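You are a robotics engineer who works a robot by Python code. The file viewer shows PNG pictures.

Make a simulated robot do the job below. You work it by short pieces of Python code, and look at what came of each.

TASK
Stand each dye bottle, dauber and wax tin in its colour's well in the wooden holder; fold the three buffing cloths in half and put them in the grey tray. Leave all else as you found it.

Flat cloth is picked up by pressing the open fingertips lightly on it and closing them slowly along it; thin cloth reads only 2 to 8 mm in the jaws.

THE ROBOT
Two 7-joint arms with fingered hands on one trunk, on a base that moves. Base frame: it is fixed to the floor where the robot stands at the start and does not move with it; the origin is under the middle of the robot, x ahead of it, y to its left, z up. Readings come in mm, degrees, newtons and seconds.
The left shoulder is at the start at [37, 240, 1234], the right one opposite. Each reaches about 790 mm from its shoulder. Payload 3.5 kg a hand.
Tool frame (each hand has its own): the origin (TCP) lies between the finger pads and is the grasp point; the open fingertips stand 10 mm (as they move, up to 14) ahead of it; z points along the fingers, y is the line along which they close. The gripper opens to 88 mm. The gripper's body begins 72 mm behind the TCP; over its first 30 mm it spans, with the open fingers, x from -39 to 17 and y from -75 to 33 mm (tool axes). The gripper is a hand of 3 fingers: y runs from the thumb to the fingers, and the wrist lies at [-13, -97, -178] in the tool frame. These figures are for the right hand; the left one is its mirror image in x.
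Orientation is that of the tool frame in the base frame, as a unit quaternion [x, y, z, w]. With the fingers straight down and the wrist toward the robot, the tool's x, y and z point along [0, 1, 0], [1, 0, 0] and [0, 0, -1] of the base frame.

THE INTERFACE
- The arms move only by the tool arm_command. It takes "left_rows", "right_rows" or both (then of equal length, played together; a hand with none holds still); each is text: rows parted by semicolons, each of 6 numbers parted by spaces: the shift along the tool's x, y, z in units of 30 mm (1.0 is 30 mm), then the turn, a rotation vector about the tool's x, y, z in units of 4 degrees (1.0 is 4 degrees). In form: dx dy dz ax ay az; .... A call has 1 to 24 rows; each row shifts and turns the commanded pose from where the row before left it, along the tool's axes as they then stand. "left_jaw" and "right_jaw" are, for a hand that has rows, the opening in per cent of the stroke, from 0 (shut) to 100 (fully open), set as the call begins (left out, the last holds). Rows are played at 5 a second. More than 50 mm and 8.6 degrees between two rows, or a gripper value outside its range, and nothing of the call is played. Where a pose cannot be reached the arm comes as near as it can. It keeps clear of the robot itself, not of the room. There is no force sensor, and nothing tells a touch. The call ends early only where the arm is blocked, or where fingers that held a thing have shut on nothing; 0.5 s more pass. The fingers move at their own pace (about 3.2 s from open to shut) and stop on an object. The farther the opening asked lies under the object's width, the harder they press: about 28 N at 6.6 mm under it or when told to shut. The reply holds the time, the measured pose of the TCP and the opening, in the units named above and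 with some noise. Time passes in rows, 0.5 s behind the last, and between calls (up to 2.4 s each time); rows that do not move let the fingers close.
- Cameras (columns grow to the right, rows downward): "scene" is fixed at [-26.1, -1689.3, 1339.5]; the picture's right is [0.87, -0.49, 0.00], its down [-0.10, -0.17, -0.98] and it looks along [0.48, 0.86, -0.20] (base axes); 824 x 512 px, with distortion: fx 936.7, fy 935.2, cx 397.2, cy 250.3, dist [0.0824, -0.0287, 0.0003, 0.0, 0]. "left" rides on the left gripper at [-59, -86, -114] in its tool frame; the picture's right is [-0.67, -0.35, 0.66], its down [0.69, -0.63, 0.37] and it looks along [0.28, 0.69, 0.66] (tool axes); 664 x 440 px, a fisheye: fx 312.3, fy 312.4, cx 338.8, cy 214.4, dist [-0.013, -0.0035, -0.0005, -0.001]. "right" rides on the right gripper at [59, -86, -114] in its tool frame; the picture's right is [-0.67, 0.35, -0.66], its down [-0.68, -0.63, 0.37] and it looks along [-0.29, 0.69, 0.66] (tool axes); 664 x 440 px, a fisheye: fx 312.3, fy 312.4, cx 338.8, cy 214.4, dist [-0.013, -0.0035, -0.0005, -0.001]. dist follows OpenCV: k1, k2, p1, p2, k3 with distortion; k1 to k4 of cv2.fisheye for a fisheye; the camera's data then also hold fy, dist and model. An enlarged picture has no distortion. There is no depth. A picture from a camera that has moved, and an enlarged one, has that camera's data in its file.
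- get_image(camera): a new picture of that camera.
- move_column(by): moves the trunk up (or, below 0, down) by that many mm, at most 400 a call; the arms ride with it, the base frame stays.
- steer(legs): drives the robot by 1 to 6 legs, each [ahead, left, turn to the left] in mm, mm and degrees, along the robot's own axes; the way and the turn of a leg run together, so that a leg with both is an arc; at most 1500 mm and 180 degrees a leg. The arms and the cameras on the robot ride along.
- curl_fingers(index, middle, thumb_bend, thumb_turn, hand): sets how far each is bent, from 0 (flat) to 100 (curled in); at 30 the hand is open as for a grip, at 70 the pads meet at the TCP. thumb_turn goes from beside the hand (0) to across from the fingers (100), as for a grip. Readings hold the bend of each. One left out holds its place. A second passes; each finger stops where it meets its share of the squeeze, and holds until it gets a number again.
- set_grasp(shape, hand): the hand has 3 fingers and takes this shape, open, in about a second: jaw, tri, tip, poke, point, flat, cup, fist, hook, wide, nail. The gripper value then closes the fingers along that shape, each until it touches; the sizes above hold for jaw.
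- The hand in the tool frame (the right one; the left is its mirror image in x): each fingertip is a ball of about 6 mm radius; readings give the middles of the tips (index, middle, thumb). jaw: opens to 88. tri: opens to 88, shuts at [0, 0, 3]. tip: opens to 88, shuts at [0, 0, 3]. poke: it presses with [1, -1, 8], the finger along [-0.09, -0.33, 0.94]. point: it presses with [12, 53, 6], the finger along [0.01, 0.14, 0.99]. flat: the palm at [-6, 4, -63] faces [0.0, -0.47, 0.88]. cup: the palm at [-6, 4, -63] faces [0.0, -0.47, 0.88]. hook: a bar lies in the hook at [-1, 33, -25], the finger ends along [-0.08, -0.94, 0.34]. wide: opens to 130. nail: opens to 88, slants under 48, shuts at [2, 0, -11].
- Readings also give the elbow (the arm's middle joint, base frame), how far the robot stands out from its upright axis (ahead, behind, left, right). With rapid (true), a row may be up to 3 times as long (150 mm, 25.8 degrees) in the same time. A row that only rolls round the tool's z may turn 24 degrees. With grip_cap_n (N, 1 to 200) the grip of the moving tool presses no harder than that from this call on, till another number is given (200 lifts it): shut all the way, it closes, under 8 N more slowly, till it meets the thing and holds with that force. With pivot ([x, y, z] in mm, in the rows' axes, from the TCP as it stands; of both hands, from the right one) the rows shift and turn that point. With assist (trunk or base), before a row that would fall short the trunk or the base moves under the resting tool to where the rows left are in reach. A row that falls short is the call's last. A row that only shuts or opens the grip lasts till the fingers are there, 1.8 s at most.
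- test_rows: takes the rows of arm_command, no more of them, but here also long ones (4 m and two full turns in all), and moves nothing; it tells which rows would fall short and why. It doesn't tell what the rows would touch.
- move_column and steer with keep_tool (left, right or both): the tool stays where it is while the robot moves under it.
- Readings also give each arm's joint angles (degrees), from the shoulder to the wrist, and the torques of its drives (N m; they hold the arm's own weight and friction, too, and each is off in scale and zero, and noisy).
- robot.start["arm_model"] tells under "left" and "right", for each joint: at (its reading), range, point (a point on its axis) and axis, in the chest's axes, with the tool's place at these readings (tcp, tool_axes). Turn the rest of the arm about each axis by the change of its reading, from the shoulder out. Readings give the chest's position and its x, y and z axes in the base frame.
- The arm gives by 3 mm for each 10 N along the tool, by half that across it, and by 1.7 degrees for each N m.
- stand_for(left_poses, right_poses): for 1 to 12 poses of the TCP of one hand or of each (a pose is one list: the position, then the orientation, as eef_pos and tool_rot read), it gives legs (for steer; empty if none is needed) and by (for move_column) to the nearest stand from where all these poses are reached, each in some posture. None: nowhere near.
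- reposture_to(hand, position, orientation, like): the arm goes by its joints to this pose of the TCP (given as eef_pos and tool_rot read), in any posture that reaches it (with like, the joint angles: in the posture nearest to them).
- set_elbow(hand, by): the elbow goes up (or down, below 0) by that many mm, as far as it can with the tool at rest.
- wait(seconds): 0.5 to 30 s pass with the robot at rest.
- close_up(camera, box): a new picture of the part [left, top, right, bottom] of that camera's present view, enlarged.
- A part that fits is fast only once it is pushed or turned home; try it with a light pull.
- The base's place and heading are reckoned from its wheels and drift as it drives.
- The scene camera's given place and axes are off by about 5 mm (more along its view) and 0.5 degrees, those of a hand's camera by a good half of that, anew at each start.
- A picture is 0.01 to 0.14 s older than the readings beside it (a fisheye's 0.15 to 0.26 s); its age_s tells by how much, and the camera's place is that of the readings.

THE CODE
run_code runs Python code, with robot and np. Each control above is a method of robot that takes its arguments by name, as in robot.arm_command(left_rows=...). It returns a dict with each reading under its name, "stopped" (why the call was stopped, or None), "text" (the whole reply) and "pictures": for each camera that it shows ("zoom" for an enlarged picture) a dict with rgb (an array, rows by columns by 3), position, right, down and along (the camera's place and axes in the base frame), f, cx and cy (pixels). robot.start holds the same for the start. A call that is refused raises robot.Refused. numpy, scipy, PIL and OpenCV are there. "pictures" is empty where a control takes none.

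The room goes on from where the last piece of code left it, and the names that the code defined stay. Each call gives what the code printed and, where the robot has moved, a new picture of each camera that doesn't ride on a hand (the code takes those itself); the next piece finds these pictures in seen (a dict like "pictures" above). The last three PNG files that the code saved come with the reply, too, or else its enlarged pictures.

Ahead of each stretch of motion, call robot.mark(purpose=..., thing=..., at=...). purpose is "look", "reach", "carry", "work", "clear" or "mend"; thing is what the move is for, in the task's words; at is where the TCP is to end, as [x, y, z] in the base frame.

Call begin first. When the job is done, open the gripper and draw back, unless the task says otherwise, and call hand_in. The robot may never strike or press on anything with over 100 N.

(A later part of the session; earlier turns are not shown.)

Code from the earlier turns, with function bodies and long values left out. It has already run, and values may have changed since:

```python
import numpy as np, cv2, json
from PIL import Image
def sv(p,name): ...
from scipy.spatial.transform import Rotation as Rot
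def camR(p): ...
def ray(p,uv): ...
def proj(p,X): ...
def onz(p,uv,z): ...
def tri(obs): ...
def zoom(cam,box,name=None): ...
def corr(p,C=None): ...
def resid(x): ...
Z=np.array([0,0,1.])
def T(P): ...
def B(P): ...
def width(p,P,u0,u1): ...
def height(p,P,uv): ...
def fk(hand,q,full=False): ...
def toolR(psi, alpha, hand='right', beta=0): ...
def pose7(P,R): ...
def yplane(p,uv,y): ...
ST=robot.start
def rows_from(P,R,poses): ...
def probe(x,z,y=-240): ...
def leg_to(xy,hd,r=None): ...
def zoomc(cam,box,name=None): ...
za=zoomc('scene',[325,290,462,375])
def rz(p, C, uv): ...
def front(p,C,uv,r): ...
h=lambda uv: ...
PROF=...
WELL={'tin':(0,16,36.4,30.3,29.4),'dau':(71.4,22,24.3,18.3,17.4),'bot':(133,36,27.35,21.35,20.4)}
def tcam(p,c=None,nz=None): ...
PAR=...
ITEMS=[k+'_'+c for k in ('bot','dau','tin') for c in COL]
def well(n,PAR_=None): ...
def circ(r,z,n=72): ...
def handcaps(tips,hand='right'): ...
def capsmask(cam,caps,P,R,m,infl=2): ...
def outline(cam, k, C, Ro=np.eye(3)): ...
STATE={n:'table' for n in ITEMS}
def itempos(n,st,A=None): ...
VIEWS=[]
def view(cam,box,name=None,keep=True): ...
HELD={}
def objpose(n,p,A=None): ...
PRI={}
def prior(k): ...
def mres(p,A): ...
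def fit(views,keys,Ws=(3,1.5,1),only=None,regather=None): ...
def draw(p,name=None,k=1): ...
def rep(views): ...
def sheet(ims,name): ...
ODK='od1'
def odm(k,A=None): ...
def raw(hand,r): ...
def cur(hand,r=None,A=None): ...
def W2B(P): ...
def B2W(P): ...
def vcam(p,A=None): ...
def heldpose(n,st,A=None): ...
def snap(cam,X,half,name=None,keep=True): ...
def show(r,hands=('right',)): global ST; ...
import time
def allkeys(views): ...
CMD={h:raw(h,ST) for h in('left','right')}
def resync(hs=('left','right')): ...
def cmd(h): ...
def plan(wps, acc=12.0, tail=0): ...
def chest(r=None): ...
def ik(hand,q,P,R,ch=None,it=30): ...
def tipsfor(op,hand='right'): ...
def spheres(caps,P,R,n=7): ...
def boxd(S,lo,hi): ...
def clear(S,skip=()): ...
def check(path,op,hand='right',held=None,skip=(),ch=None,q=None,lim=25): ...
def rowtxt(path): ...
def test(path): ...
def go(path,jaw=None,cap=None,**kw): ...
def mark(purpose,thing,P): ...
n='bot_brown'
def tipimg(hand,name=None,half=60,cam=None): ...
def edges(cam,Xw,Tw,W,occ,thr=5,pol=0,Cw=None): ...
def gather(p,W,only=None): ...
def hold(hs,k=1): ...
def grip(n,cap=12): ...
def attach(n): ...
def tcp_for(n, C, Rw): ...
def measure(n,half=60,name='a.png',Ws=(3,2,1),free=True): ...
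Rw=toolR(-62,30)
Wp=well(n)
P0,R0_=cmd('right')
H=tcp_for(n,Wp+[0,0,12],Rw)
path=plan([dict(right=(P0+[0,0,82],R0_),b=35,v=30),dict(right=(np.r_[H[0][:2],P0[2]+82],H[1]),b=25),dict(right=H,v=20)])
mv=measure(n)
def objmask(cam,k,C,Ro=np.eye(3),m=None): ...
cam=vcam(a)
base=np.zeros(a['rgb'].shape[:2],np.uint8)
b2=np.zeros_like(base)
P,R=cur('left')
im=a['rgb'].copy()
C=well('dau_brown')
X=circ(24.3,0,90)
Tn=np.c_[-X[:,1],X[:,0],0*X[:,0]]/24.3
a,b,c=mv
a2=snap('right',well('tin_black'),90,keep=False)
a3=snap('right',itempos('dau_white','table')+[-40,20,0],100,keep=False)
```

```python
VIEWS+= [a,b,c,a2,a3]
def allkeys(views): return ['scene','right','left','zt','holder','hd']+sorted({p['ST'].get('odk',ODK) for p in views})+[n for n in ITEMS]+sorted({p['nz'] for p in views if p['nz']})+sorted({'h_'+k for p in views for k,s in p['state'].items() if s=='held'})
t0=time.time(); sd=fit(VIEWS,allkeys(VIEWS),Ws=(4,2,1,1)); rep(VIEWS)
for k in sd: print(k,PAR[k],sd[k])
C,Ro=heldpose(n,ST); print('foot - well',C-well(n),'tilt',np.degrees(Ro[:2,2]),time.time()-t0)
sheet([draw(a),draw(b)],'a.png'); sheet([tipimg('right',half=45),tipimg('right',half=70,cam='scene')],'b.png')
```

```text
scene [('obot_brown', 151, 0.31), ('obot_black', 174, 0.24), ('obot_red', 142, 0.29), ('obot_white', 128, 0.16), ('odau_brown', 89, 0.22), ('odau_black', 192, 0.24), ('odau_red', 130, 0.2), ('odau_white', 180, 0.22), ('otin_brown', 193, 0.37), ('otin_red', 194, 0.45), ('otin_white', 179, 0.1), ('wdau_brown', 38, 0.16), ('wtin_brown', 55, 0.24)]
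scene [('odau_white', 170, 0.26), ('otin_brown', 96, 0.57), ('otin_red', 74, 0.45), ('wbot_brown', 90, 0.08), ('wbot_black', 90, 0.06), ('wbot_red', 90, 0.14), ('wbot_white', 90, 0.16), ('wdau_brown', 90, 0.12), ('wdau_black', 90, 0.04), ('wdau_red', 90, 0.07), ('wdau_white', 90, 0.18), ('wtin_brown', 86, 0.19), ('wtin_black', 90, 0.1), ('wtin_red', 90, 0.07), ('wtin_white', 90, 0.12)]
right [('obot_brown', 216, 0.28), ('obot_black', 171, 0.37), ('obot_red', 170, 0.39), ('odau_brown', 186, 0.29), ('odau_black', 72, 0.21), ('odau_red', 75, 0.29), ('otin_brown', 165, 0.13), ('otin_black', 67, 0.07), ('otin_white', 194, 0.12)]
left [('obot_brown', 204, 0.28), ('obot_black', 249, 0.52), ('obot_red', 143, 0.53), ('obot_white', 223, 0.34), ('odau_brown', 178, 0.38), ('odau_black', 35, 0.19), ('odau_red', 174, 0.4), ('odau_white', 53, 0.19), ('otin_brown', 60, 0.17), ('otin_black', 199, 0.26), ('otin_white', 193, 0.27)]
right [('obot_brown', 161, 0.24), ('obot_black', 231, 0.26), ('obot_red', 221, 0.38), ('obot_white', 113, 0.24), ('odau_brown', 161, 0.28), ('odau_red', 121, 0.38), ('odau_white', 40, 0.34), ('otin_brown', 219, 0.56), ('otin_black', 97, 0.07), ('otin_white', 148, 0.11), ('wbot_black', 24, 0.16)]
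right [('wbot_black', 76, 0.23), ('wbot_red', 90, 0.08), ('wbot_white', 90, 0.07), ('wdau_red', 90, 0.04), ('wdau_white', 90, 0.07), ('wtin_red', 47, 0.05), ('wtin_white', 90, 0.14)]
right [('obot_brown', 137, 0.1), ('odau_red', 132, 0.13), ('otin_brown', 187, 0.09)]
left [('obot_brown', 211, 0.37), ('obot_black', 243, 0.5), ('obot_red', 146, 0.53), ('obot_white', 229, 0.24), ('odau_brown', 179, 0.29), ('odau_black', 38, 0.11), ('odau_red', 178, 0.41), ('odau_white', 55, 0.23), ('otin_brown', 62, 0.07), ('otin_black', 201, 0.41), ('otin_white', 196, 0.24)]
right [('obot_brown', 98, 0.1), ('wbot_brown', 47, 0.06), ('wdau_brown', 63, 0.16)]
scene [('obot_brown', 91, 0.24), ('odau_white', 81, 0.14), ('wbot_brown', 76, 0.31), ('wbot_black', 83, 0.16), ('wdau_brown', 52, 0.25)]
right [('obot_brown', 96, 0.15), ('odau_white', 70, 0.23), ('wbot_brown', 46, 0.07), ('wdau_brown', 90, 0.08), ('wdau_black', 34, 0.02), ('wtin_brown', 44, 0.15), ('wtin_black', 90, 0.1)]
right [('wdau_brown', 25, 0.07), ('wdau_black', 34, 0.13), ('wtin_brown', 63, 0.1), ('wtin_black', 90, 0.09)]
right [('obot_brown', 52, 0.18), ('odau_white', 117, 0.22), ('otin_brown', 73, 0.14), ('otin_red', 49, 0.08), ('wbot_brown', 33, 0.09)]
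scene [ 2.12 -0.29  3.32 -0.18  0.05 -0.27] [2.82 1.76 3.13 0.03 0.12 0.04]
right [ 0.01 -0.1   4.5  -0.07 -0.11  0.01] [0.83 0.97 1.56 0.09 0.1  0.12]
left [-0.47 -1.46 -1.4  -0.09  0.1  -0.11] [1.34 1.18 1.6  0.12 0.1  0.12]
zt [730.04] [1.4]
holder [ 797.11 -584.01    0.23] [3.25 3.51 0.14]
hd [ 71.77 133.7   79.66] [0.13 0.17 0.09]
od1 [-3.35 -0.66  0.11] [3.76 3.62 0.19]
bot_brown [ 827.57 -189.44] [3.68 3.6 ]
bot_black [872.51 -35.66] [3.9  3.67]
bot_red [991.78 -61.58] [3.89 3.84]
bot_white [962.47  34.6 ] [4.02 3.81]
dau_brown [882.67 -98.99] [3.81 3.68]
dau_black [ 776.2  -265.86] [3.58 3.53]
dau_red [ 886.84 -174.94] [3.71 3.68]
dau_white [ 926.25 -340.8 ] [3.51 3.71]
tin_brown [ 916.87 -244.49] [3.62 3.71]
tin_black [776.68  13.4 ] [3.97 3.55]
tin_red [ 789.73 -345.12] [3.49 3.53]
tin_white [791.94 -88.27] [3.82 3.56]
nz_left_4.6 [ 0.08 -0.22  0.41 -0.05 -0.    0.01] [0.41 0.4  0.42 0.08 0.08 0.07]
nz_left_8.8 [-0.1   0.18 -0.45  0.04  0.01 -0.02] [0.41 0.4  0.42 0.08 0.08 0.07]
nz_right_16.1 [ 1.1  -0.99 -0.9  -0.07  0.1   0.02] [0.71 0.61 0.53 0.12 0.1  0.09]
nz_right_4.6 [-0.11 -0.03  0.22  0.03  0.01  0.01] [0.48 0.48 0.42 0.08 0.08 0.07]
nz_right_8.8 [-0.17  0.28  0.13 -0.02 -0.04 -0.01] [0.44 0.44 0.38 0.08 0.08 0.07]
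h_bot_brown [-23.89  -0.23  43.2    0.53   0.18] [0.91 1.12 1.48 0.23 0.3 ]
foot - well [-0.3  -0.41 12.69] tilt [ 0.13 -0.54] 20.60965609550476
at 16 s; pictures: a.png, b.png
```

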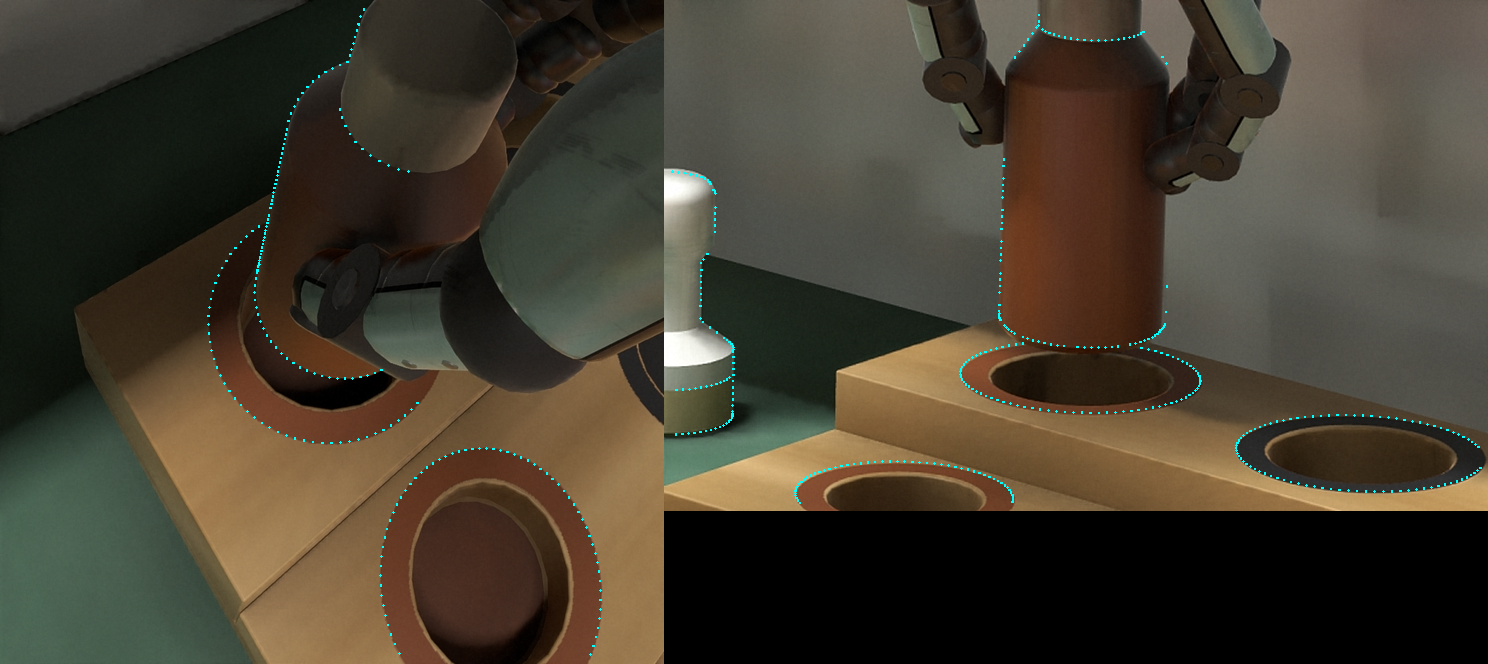

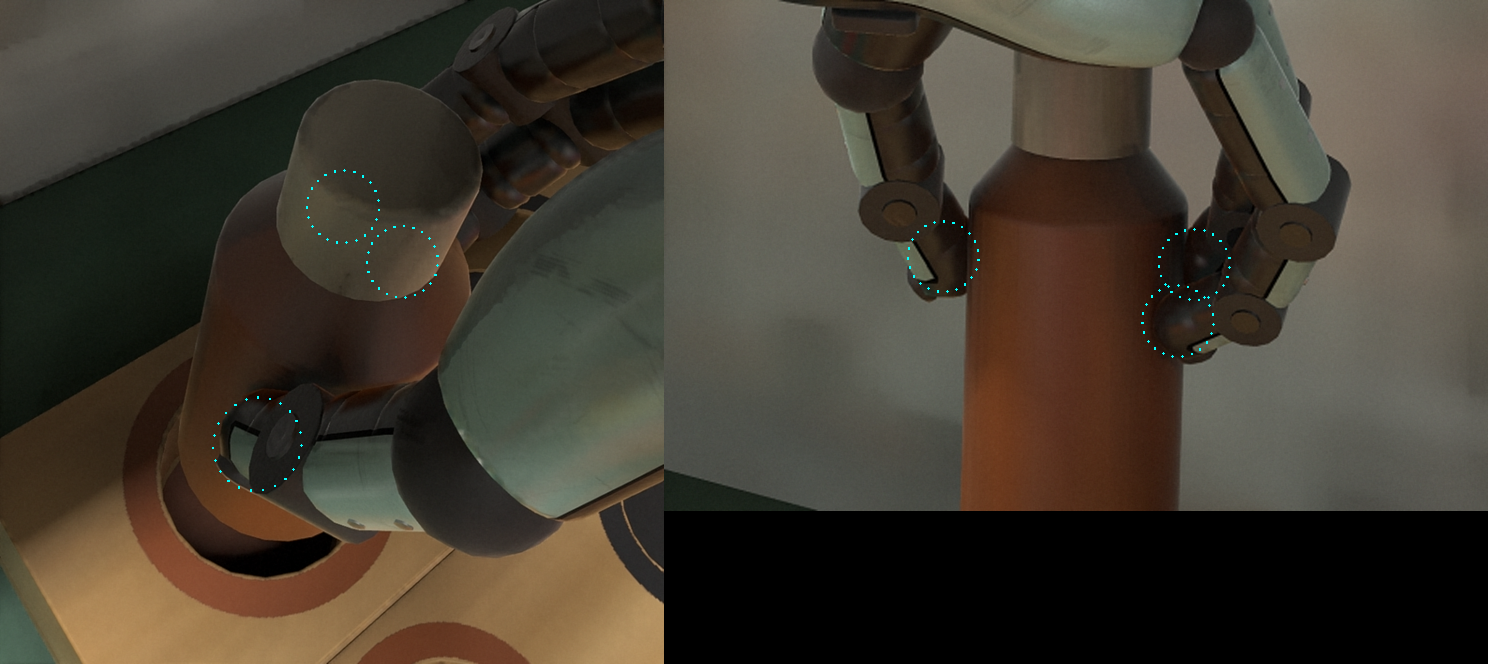

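```python
def insert(n,gap=0.3,v=10):
    resync(('right',)); P,R=cur('right'); W_=well(n); fl=PAR['zt'][0]+8+gap
    A=tcp_for(n,W_+[0,0,4],R); Bp=tcp_for(n,np.r_[W_[:2],fl],R)
    path=plan([dict(right=A,v=v,b=3),dict(right=Bp,v=v)]); go(path)
    C,Ro=heldpose(n,ST); print('foot-floor',C-np.r_[W_[:2],fl-gap])
def seat(n,name='b.png'):
    W_=well(n); b=snap('scene',W_+[0,0,20],95,keep=False); a=snap('right',W_+[0,0,10],60,keep=False)
    for p in (a,b): gather(p,2)
    rep([a,b]); sheet([draw(a),draw(b)],name)
insert(n); seat(n)
```

```text
t 17.6 stopped None chest [ 239.19  -67.56 1076.9 ] bow 13.4 trunk [-159.0, 296.0]
  right P [ 930.07 -463.86  788.7 ] open 29.7 elbow [ 509. -434.  906.] q [54.1, 35.1, -7.5, 62.0, 29.7, -74.6, 101.8]
   err [0.27 0.35 0.99] [-0.17  0.17 -0.05]
foot-floor [0.12 0.21 1.29]
right [('obot_brown', 99, 0.52), ('wbot_brown', 26, 0.06), ('wdau_brown', 45, 0.44)]
scene [('obot_brown', 66, 0.63), ('odau_white', 79, 0.15), ('wbot_brown', 41, 0.25), ('wbot_black', 82, 0.11), ('wdau_brown', 79, 0.3)]
at 18 s; pictures: scene, b.png
```

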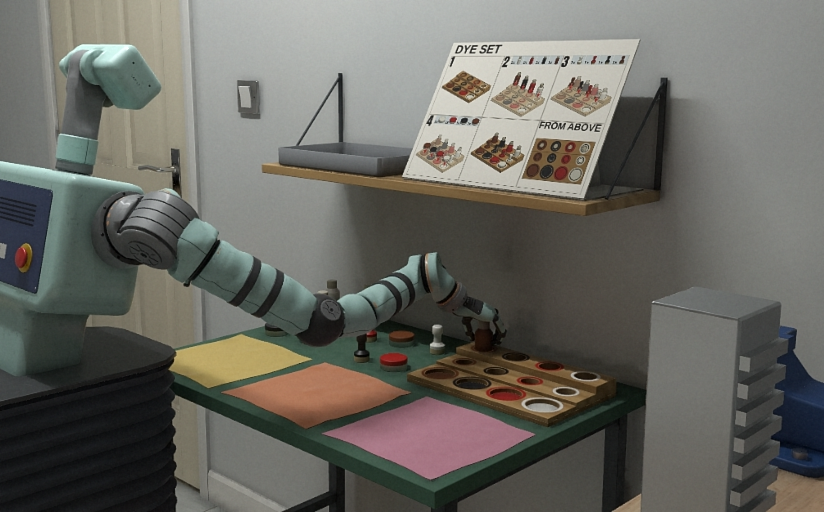

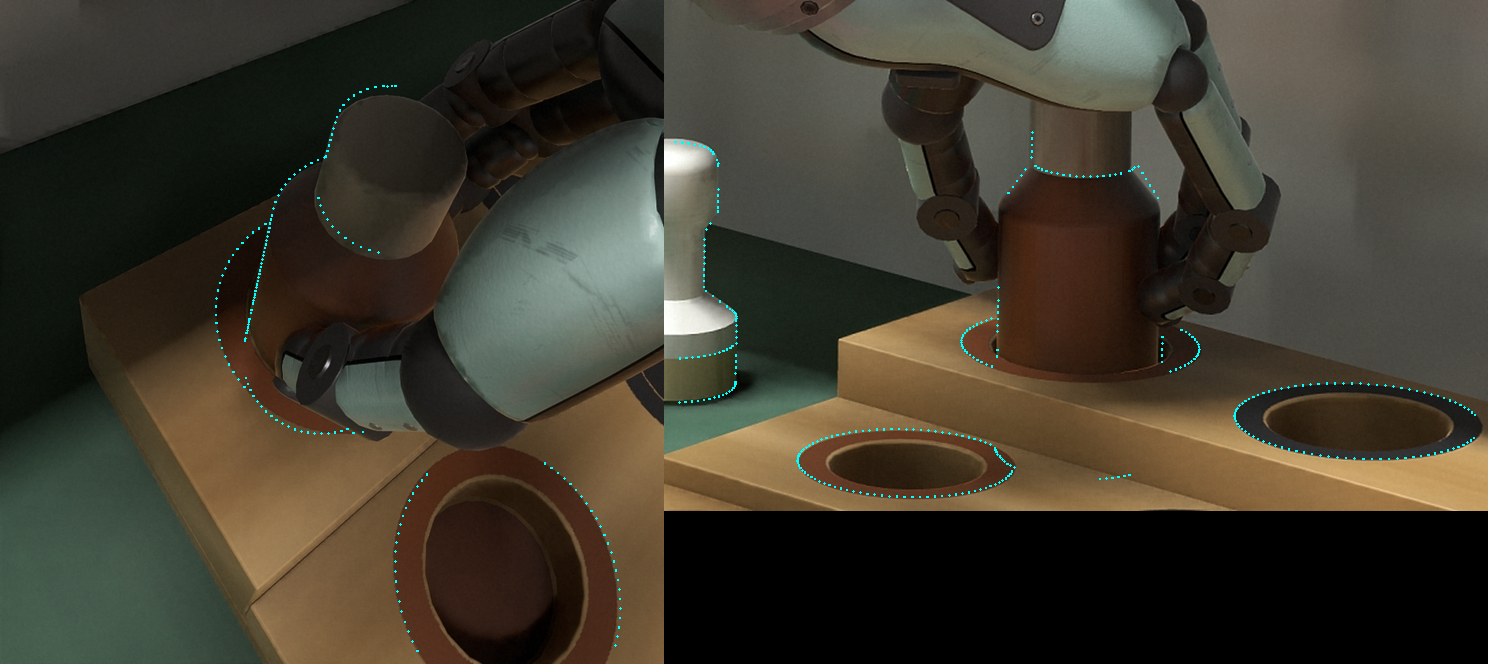

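```python
NAME={'bot':'dye bottle','dau':'dauber','tin':'wax tin'}
def nm(n): return n[4:]+' '+NAME[n[:3]]
def fwd(R):
    y=R[:,1]; f=np.cross(Z,y); return f/np.linalg.norm(f)
def release(n,op,to):
    mark('clear',nm(n),to); go(hold(['right']),jaw=op); STATE[n]='well'
prev=n; n='bot_black'
P0,R0_=cmd('right'); back=P0-fwd(R0_)*45+[0,0,62]
Rg=toolR(-30,30); G=itempos(n,'table')+[0,0,51.5]; pre=G-fwd(Rg)*45+[0,0,62]
STATE[prev]='well'
p1=plan([dict(right=(back,R0_),b=35,v=30),dict(right=(pre,Rg),b=35,v=45),dict(right=(G,Rg),v=22)]); check(p1,56); ok=test(p1); STATE[prev]='held'
```

```text
rows 18 ik err 0.3 elbow z [904, 902, 900, 895, 888, 881, 874, 869, 866, 865, 865, 868, 872, 876, 879, 882, 886, 888] q [ 63.   6. -32.  67.  24. -81. 112.]
   ['hand-bot_black 7 @18', 'hand-bot_brown 7 @1', 'hand-holder 10 @1', 'hand-dau_brown 11 @17']
TEST every row is in reach
at 18 s; pictures: scene
```

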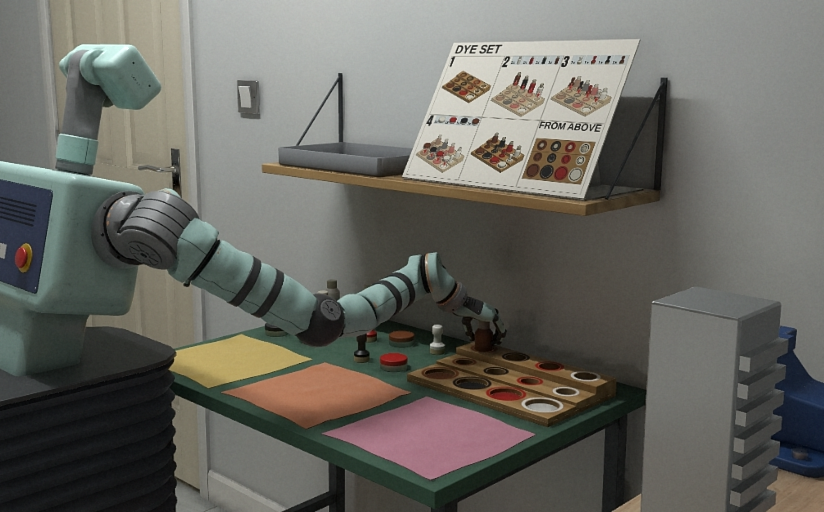

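```python
def let_go(n,op,bk=35,up=58):
    P0,R0_=cmd('right'); back=P0-fwd(R0_)*bk+[0,0,up]; STATE[n]='well'
    p=plan([dict(right=(back,R0_),v=30,ve=8)]); p={'right':[cmd('right')]+p['right']}; check(p,op,lim=15)
    mark('clear',nm(n),back); go(p,jaw=op)
def fetch(n,psi,al,hg,op,bk=22,up=60,via=(),run=True,cap=12,fo=0):
    Rg=toolR(psi,al); G=itempos(n,'table')+[0,0,hg]+fwd(Rg)*fo; pre=G-fwd(Rg)*bk+[0,0,up]
    p=plan([dict(right=w,b=40,v=45) for w in via]+[dict(right=(pre,Rg),b=30,v=45),dict(right=(G,Rg),v=20)]); check(p,op); ok=test(p)
    if not(run and ok): return False
    mark('reach',nm(n),G); go(p,jaw=op); return True
def take(n,cap=12,name='a.png'):
    C=itempos(n,'table'); hh=PROF[n[:3]][-1][1]
    w1=snap('right',C+[0,0,hh*.4],55,keep=False); gather(w1,3); rep([w1])
    grip(n,cap); attach(n)
    w2=snap('right',C+[0,0,hh*.4],55,keep=False); gather(w2,3); rep([w2]); sheet([draw(w1),draw(w2)],name)
let_go(prev,56)
if fetch(n,-30,30,51.5,56): take(n)
```

```text
rows 5 ik err 0.3 elbow z [905, 904, 903, 903, 903] q [ 50.  39.  -2.  76.  38. -88. 103.]
   ['hand-holder 7 @1', 'hand-bot_brown 7 @1']
t 20.0 stopped None chest [ 239.04  -67.73 1076.7 ] bow 13.4 trunk [-159.0, 296.0]
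  right P [ 898.85 -480.47  846.3 ] open 56.8 elbow [ 491. -460.  906.] q [50.3, 39.5, -2.3, 76.7, 38.6, -89.0, 104.0]
   err [-0.11  0.31  0.59] [-0.17  0.17 -0.05]
rows 16 ik err 0.2 elbow z [903, 898, 892, 884, 878, 874, 872, 871, 873, 877, 882, 886, 888, 888, 888, 888] q [ 63.   6. -33.  67.  24. -81. 112.]
   ['hand-bot_black 7 @16', 'hand-bot_brown 9 @3', 'hand-dau_brown 12 @16']
TEST every row is in reach
t 24.1 stopped None chest [ 239.33  -66.36 1076.5 ] bow 13.5 trunk [-159.0, 296.0]
  right P [873.91 -34.99 782.9 ] open 56.8 elbow [ 540. -281.  900.] q [65.6, 9.8, -38.6, 68.2, 29.4, -81.9, 117.3]
   err [1.4  0.67 1.36] [ 0.27  0.1  -0.19]
right [('obot_black', 80, 0.59), ('obot_red', 29, 0.38), ('obot_white', 39, 0.37)]
t 26.0 stopped None chest [ 239.24  -66.33 1076.5 ] bow 13.5 trunk [-159.0, 296.0]
  right P [873.99 -35.43 782.5 ] open 30.0 elbow [ 540. -281.  900.] q [65.6, 9.8, -38.6, 68.2, 29.4, -81.8, 117.3]
   err [1.48 0.23 0.96] [ 0.27  0.1  -0.19]
   tips [[4.6, 19.9, 3.3], [-9.7, 19.8, 3.0], [-0.4, -24.5, 1.2]]
right [('obot_black', 100, 0.39), ('obot_red', 34, 0.38), ('obot_white', 38, 0.5), ('otin_white', 27, 2.03)]
at 26 s; pictures: scene, a.png
```

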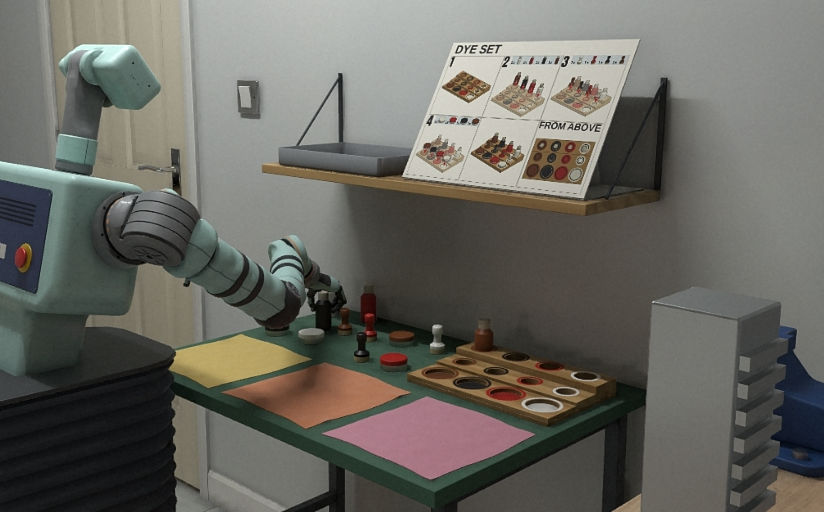

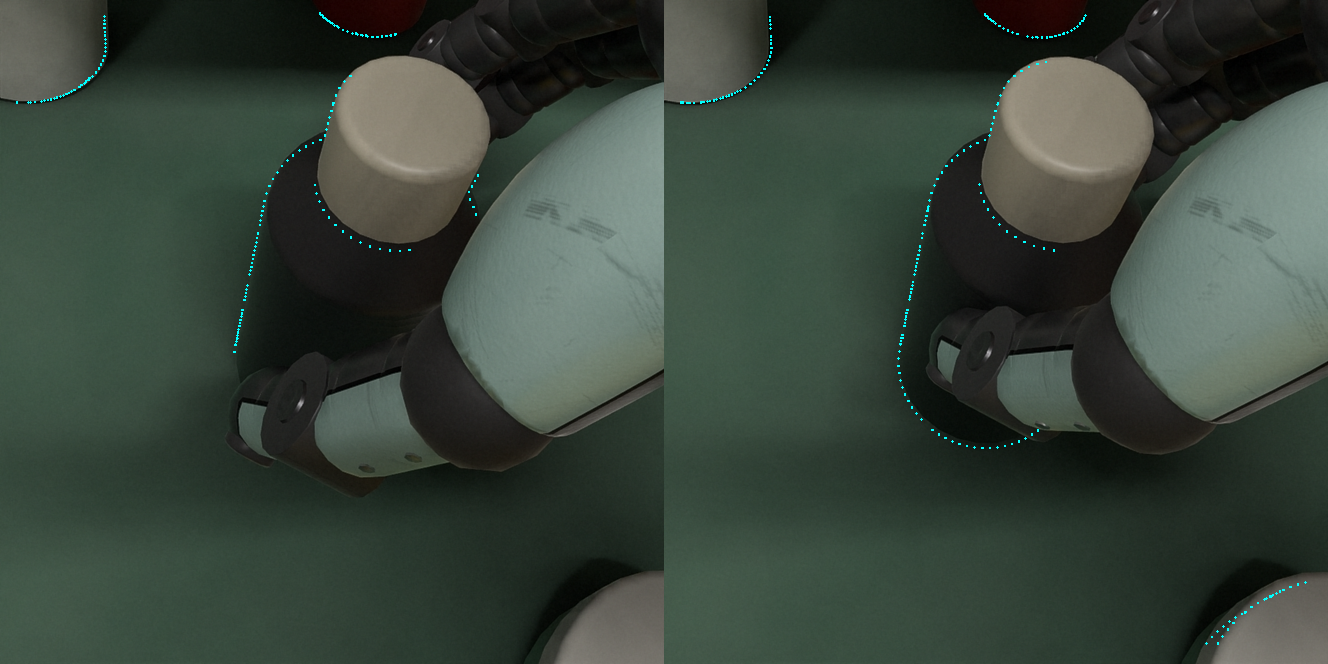

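```python
def filt(h='right',kp=.8,kr=.5):
    P,R=raw(h,ST); Pc,Rc=CMD[h]; CMD[h]=(Pc+kp*(P-Pc),Rot.from_rotvec(kr*Rot.from_matrix(R@Rc.T).as_rotvec()).as_matrix()@Rc)
def carry(n,psi,al,lift,via=(),hov=12,run=True,op=None,lim=25):
    filt(); Rw=toolR(psi,al); P0,R0_=cmd('right'); H=tcp_for(n,well(n)+[0,0,hov],Rw); zc=P0[2]+lift
    pts=[P0[:2]]+[np.array(v[:2],float) for v in via]+[H[0][:2]]; s=np.r_[0,np.cumsum(np.linalg.norm(np.diff(pts,axis=0),axis=1))]; s/=s[-1]
    w=Rot.from_matrix(H[1]@R0_.T).as_rotvec()
    wps=[dict(right=(np.r_[P0[:2],zc],R0_),b=min(30,lift*.45),v=30)]
    for v,t in zip(via,s[1:-1]): wps.append(dict(right=(np.r_[v[:2],zc if len(v)<3 else v[2]],Rot.from_rotvec(w*t).as_matrix()@R0_),b=50,v=42))
    zl=max(wps[-1]['right'][0][2],H[0][2]+10)
    wps+=[dict(right=(np.r_[H[0][:2],zl],H[1]),b=22,v=42),dict(right=H,v=20)]
    p=plan(wps); check(p,op or {'bot':36,'dau':20,'tin':52}[n[:3]],held=n,lim=lim); ok=test(p)
    if not(run and ok): return False
    mark('carry',nm(n),H[0]-[0,0,hov+WELL[n[:3]][1]-8]); go(p); return True
def measure(n,half=60,name='a.png',Ws=(4,2,1)):
    C,Ro=heldpose(n,ST); W_=well(n)
    a=snap('right',(C+W_)/2+[0,0,12],half,keep=False); b=snap('scene',(C+W_)/2+[0,0,22],95,keep=False); c=view('right',[140,120,520,440],keep=False)
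    PRI[a['nz']]=(np.zeros(6),np.array([2,2,2,.3,.3,.3])); PRI['holder']=(PAR['holder'].copy(),np.array([.15,.15,.03]))
    sd=fit([a,b,c],[a['nz'],'h_'+n,'holder'],Ws=Ws); rep([a,b,c]); PRI.pop('holder')
    C,Ro=heldpose(n,ST); W_=well(n)
    print('nz',PAR[a['nz']],'h',PAR['h_'+n],'sd',sd['h_'+n],'holder',PAR['holder']); print('foot - well',C-W_,'tilt',np.degrees(Ro[:2,2]))
    sheet([draw(a),draw(b)],name); return a,b,c
def insert(n,gap=0.6,v=12):
    filt(kp=1,kr=.5); P,R=cur('right'); Pc,Rc=cmd('right'); W_=well(n); fl=PAR['zt'][0]+8+gap
    A=tcp_for(n,W_+[0,0,3],R); Bp=tcp_for(n,np.r_[W_[:2],fl],R); dR=R.T@Rc
    path=plan([dict(right=(A[0],A[1]@dR),v=v,b=3),dict(right=(Bp[0],Bp[1]@dR),v=v)]); go(path)
    C,Ro=heldpose(n,ST); print('foot-floor',C-np.r_[W_[:2],fl-gap])
if carry(n,-68,30,80,via=[(850,-470)]): mv=measure(n)
```

```text
rows 21 ik err 0.1 elbow z [902, 907, 914, 917, 912, 904, 895, 889, 885, 884, 884, 886, 890, 895, 903, 917, 933, 945, 954, 951, 948] q [ 59.  44. -10.  53.  37. -72. 101.]
   ['held-table 2 @1', 'held-holder 12 @21', 'hand-dau_brown 13 @1', 'held-dau_brown 22 @7', 'held-dau_red 22 @9', 'held-bot_brown 24 @17']
TEST every row is in reach
t 31.3 stopped None chest [ 239.39  -67.94 1076.8 ] bow 13.5 trunk [-159.0, 296.0]
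  right P [ 932.19 -544.29  831.7 ] open 30.0 elbow [ 515. -469.  951.] q [59.0, 45.1, -11.5, 54.6, 38.7, -73.5, 102.5]
   err [0.23 0.08 1.2 ] [-0.02  0.17 -0.04]
right [('obot_black', 79, 0.06), ('wbot_brown', 29, 0.16), ('wbot_black', 46, 0.32), ('wdau_black', 72, 0.09)]
scene [('obot_black', 108, 0.18), ('wbot_brown', 43, 0.18), ('wbot_black', 84, 0.14), ('wbot_red', 77, 0.07), ('wdau_brown', 21, 0.28), ('wdau_black', 47, 0.12)]
right [('obot_black', 86, 0.19), ('wbot_brown', 63, 0.13), ('wbot_black', 45, 0.22), ('wdau_brown', 58, 0.17), ('wdau_black', 90, 0.05), ('wdau_red', 25, 0.03), ('wtin_black', 67, 0.09), ('wtin_red', 69, 0.12)]
nz [ 1.17 -0.44 -0.63 -0.03  0.09 -0.03] h [-25.     0.53  44.05   1.25  -0.64] sd [0.29 0.22 0.27 0.3  0.29] holder [ 797.06 -584.19    0.22]
foot - well [ 2.06 -0.56 15.  ] tilt [-1.1  -0.58]
at 31 s; pictures: scene, a.png
```

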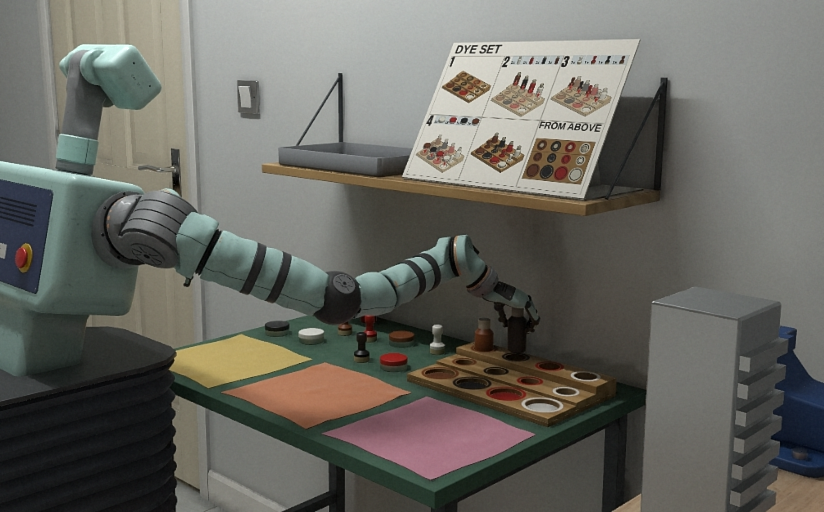

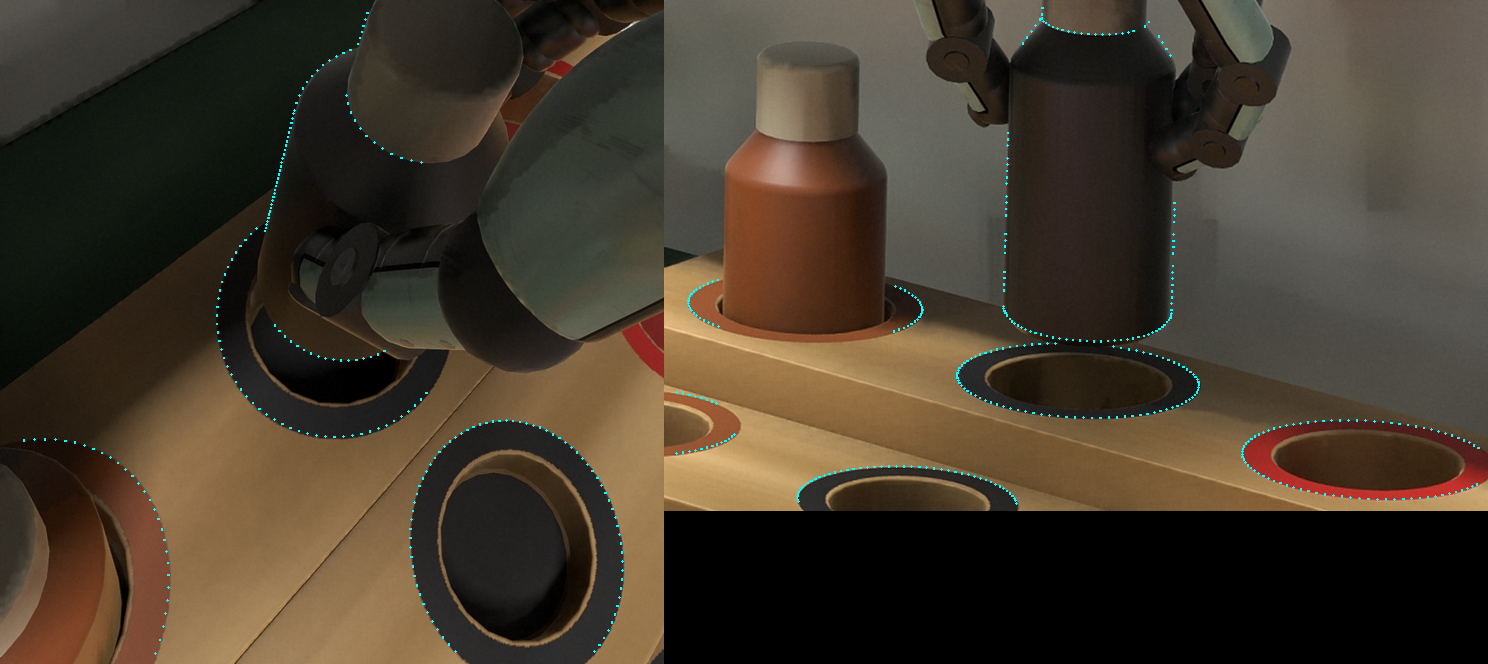

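```python
insert(n); seat(n)
C,Ro=heldpose(n,ST)
if abs(C[2]-PAR['zt'][0]-8)<2.5:
    let_go(n,56); filt()
    mark('reach','red dye bottle',itempos('bot_red','table')+[0,0,51])
    r=robot.move_column(by=-75,keep_tool='right'); show(r,('left','right')); print(cur('right')[0]-cmd('right')[0]); resync(('left',))
```

```text
t 32.9 stopped None chest [ 239.13  -67.76 1076.8 ] bow 13.4 trunk [-159.0, 296.0]
  right P [ 930.06 -543.04  789.9 ] open 30.0 elbow [ 513. -461.  940.] q [57.8, 43.0, -13.3, 50.4, 34.8, -67.3, 101.9]
   err [-1.05  0.18  0.61] [-0.08 -0.21  0.05]
foot-floor [-0.78  0.11  1.21]
right [('obot_black', 86, 1.19), ('wbot_brown', 23, 0.23), ('wbot_black', 26, 0.33), ('wdau_black', 45, 0.55)]
scene [('obot_black', 66, 0.31), ('wbot_brown', 44, 0.18), ('wbot_black', 41, 0.18), ('wbot_red', 75, 0.07), ('wdau_brown', 21, 0.28), ('wdau_black', 62, 0.17)]
rows 5 ik err 0.3 elbow z [940, 939, 938, 938, 939] q [ 53.  48.  -8.  66.  43. -82. 105.]
   ['hand-bot_black 7 @2', 'hand-holder 9 @1']
t 35.3 stopped None chest [ 238.76  -67.96 1077.3 ] bow 13.4 trunk [-159.0, 296.0]
  right P [ 897.99 -556.17  847.5 ] open 57.1 elbow [ 487. -496.  943.] q [52.2, 49.5, -8.7, 67.1, 43.9, -81.6, 105.9]
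   err [-0.66  0.15  0.21] [-0.08 -0.24  0.09]
t 37.1 stopped None chest [277.17 -67.72 988.3 ] bow 21.0 trunk [-84.0, 371.0]
  left P [699.56 177.33 767.3 ] open 87.8 elbow [450. 417. 852.] q [41.4, 63.9, -15.7, 135.6, 79.3, -111.7, 92.7]
  right P [ 897.89 -556.14  849.3 ] open 57.1 elbow [ 512. -521.  870.] q [57.7, 57.4, 0.6, 82.1, 56.9, -102.6, 112.0]
[-0.23  0.06  1.84]
at 37 s; pictures: scene, b.png
```

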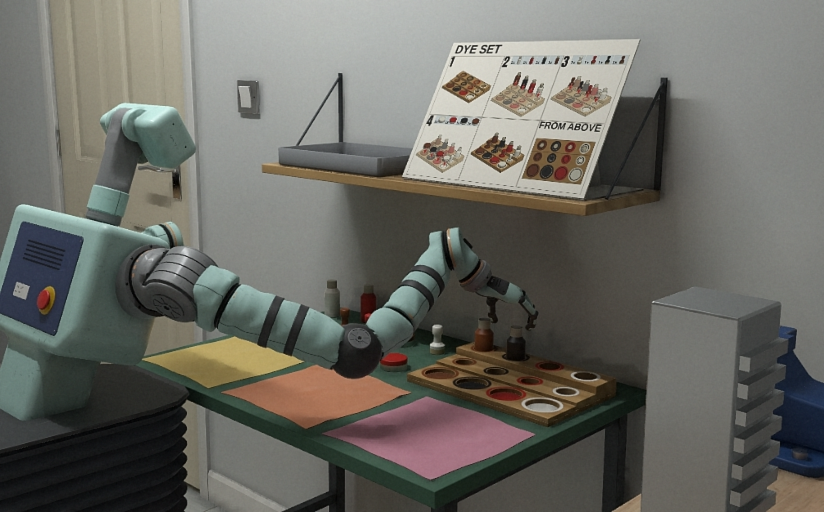

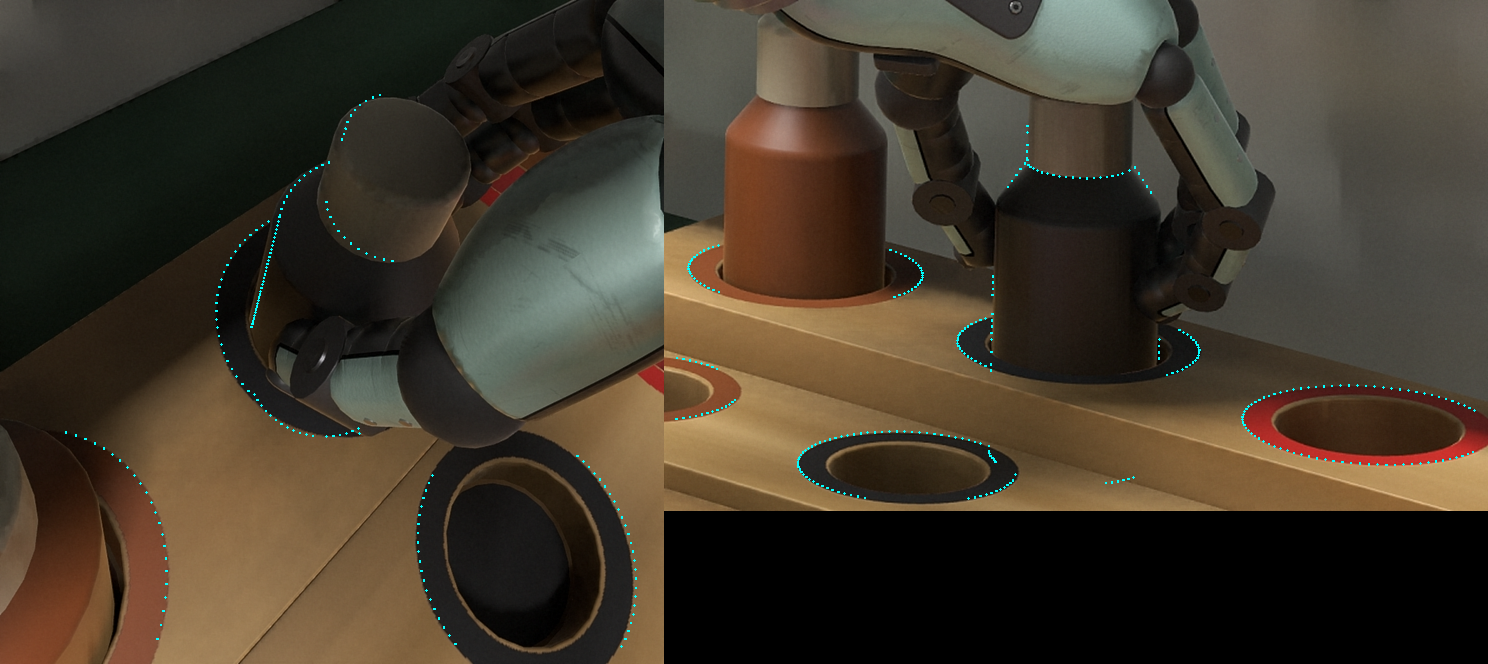

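```python
filt(kp=1,kr=.3)
S1=seen['scene']; S1['cam']='scene'
def onv(p,uv,v):
    o,d=ray(vcam(dict(p,nz=None,ST=ST)),uv); return o+d*(v-o[1])/d[1]
print('bellows',onv(S1,(187,395),-200),onv(S1,(187,395),-240))
print('wall',[onz(vcam(dict(za,nz=None,ST=ST)),((u+.5)/2,(v+.5)/2),730) for u,v in ((622,323),(1647,600))])
for n,ps,al in (('bot_red',-52,42),('bot_red',-48,45),('bot_white',-26,45)):
    print(n,ps,al); fetch(n,ps,al,51.5,54,via=[(np.array([900,-300,860.]),toolR(-58,38))],run=False,bk=30,up=62)
```

```text
bellows [ 400.95 -200.    736.1 ] [ 375.49 -240.    753.18]
wall [array([1031.12,  -50.12,  730.  ]), array([1032.83, -318.96,  730.  ])]
bot_red -52 42
rows 18 ik err 0.1 elbow z [866, 861, 853, 844, 836, 830, 826, 825, 827, 831, 840, 851, 862, 870, 875, 876, 877, 878] q [ 88.  12. -40.  51.  27. -82. 141.]
   ['hand-bot_red 7 @18', 'hand-wall 10 @18', 'hand-bot_black 14 @3', 'hand-bot_brown 15 @5']
TEST every row is in reach
bot_red -48 45
rows 18 ik err 0.3 elbow z [866, 861, 853, 844, 836, 830, 826, 825, 826, 830, 837, 847, 855, 862, 865, 865, 866, 866] q [ 85.  14. -39.  56.  26. -78. 138.]
   ['hand-bot_red 7 @18', 'hand-wall 8 @18', 'hand-bot_black 14 @3', 'hand-bot_brown 15 @5']
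TEST every row is in reach
bot_white -26 45
rows 20 ik err 0.3 elbow z [866, 861, 853, 845, 837, 830, 826, 825, 825, 827, 832, 838, 846, 856, 865, 871, 873, 871, 871, 871] q [ 87.   9. -40.  53.  32. -62. 116.]
   ['hand-bot_white 7 @20', 'hand-bot_black 14 @3', 'hand-bot_red 15 @15', 'hand-bot_brown 15 @5', 'hand-wall 24 @20']
TEST every row is in reach
at 37 s; pictures: scene
```

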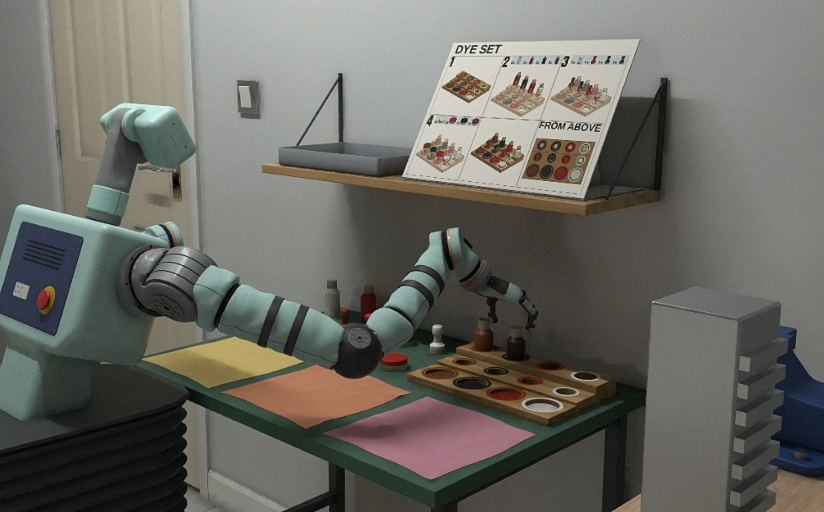

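```python
n='bot_red'
if fetch(n,-58,40,51.5,54,via=[(np.array([895,-300,862.]),toolR(-62,36))],bk=30,up=62): take(n)
carry(n,-72,40,80,via=[(860,-440),(862,-560)],run=False)
```

```text
rows 18 ik err 0.1 elbow z [866, 861, 853, 845, 837, 830, 827, 826, 829, 835, 845, 859, 871, 882, 888, 890, 893, 895] q [ 92.   9. -42.  45.  29. -87. 147.]
   ['hand-bot_red 6 @18', 'hand-wall 12 @18', 'hand-bot_black 15 @3', 'hand-bot_brown 18 @5']
TEST every row is in reach
t 41.7 stopped None chest [277.36 -66.01 989.  ] bow 20.9 trunk [-84.0, 371.0]
  right P [992.72 -61.58 778.  ] open 54.1 elbow [ 613. -231.  892.] q [91.4, 8.2, -39.5, 45.1, 27.3, -87.3, 145.8]
   err [ 0.94 -0.01 -3.54] [-0.15  0.23  0.04]
right [('obot_red', 91, 0.29)]
t 43.4 stopped None chest [277.45 -66.04 989.  ] bow 20.9 trunk [-84.0, 371.0]
  right P [992.77 -61.39 778.1 ] open 31.7 elbow [ 613. -231.  892.] q [91.4, 8.2, -39.5, 45.1, 27.3, -87.3, 145.8]
   err [ 0.99  0.19 -3.44] [-0.15  0.23  0.04]
   tips [[5.2, 19.5, 3.2], [-9.3, 20.9, 3.5], [0.3, -24.3, 2.5]]
right [('obot_red', 84, 0.51)]
rows 23 ik err 0.2 elbow z [894, 901, 911, 913, 900, 883, 864, 849, 837, 828, 822, 818, 818, 820, 825, 832, 841, 852, 865, 874, 879, 873, 869] q [ 58.  57.   2.  65.  46. -75. 102.]
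   ['held-table 3 @1', 'held-holder 12 @23', 'hand-wall 16 @1', 'held-dau_white 23 @12', 'held-bot_black 23 @19', 'held-wall 23 @1']
TEST every row is in reach
at 43 s; pictures: scene, a.png
```

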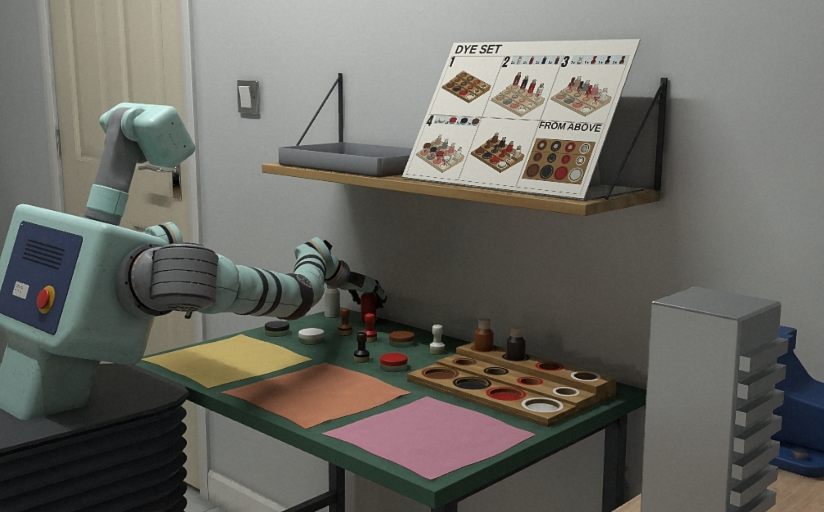

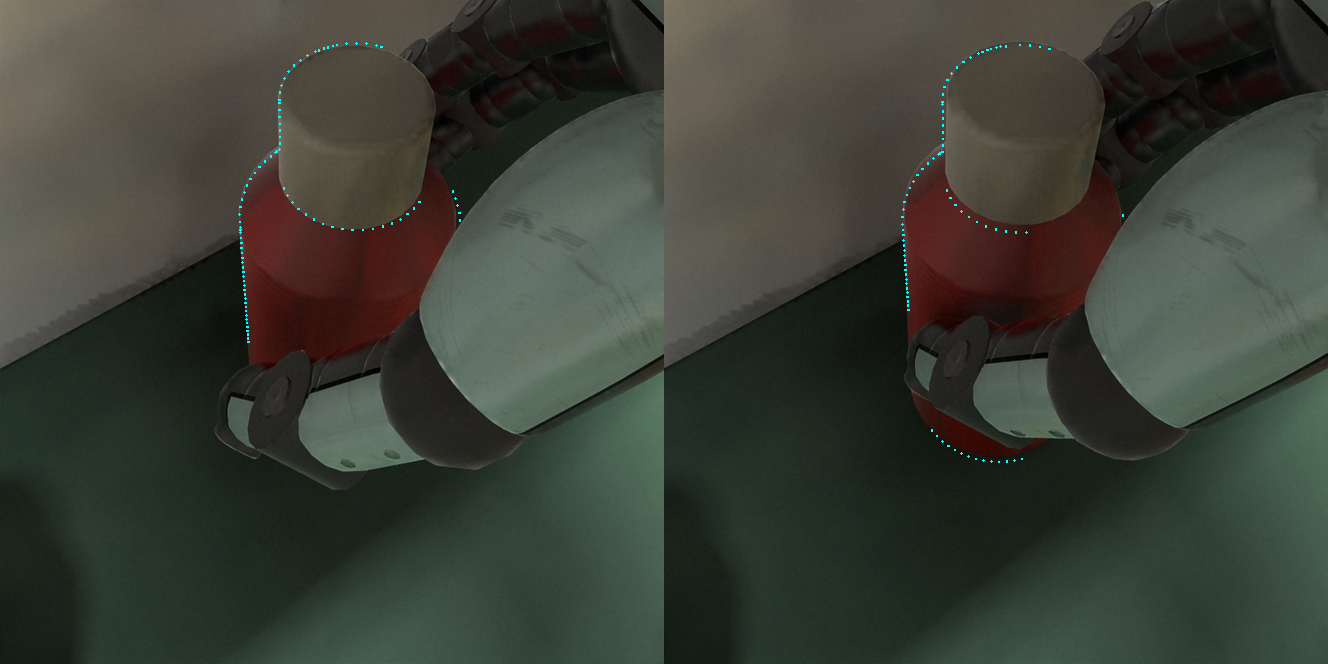

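```python
if carry(n,-72,40,80,via=[(860,-440),(862,-560)]): mv=measure(n)
```

```text
rows 23 ik err 0.2 elbow z [895, 901, 912, 913, 900, 883, 864, 849, 837, 828, 822, 818, 818, 820, 825, 832, 841, 852, 864, 874, 878, 873, 869] q [ 58.  57.   2.  65.  46. -75. 102.]
   ['held-table 2 @1', 'held-holder 12 @23', 'hand-wall 16 @1', 'held-dau_white 22 @12', 'held-bot_black 23 @19', 'held-wall 23 @1']
TEST every row is in reach
t 49.0 stopped None chest [277.21 -67.94 988.9 ] bow 20.9 trunk [-84.0, 371.0]
  right P [ 931.7  -624.05  825.8 ] open 30.0 elbow [ 510. -521.  870.] q [57.4, 57.3, 2.1, 66.3, 46.6, -75.7, 102.5]
   err [-0.22 -0.48 -0.3 ] [-0.06 -0.13 -0.2 ]
right [('obot_red', 63, 0.08), ('wbot_black', 24, 0.08), ('wbot_red', 36, 0.1), ('wdau_red', 64, 0.12)]
scene [('obot_red', 84, 0.23), ('wbot_black', 43, 0.09), ('wbot_red', 76, 0.08), ('wbot_white', 74, 0.06), ('wdau_red', 48, 0.05)]
right [('obot_red', 77, 0.13), ('wbot_black', 59, 0.09), ('wbot_red', 36, 0.03), ('wdau_black', 51, 0.2), ('wdau_red', 90, 0.08), ('wtin_red', 55, 0.04), ('wtin_white', 28, 0.03)]
nz [ 1.09 -0.51 -0.67 -0.16  0.17 -0.12] h [-30.25  -0.    35.     0.22  -0.89] sd [0.31 0.2  0.36 0.33 0.39] holder [ 797.06 -584.22    0.22]
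foot - well [ 0.04 -0.85 13.51] tilt [-1.05  0.07]
at 49 s; pictures: scene, a.png
```

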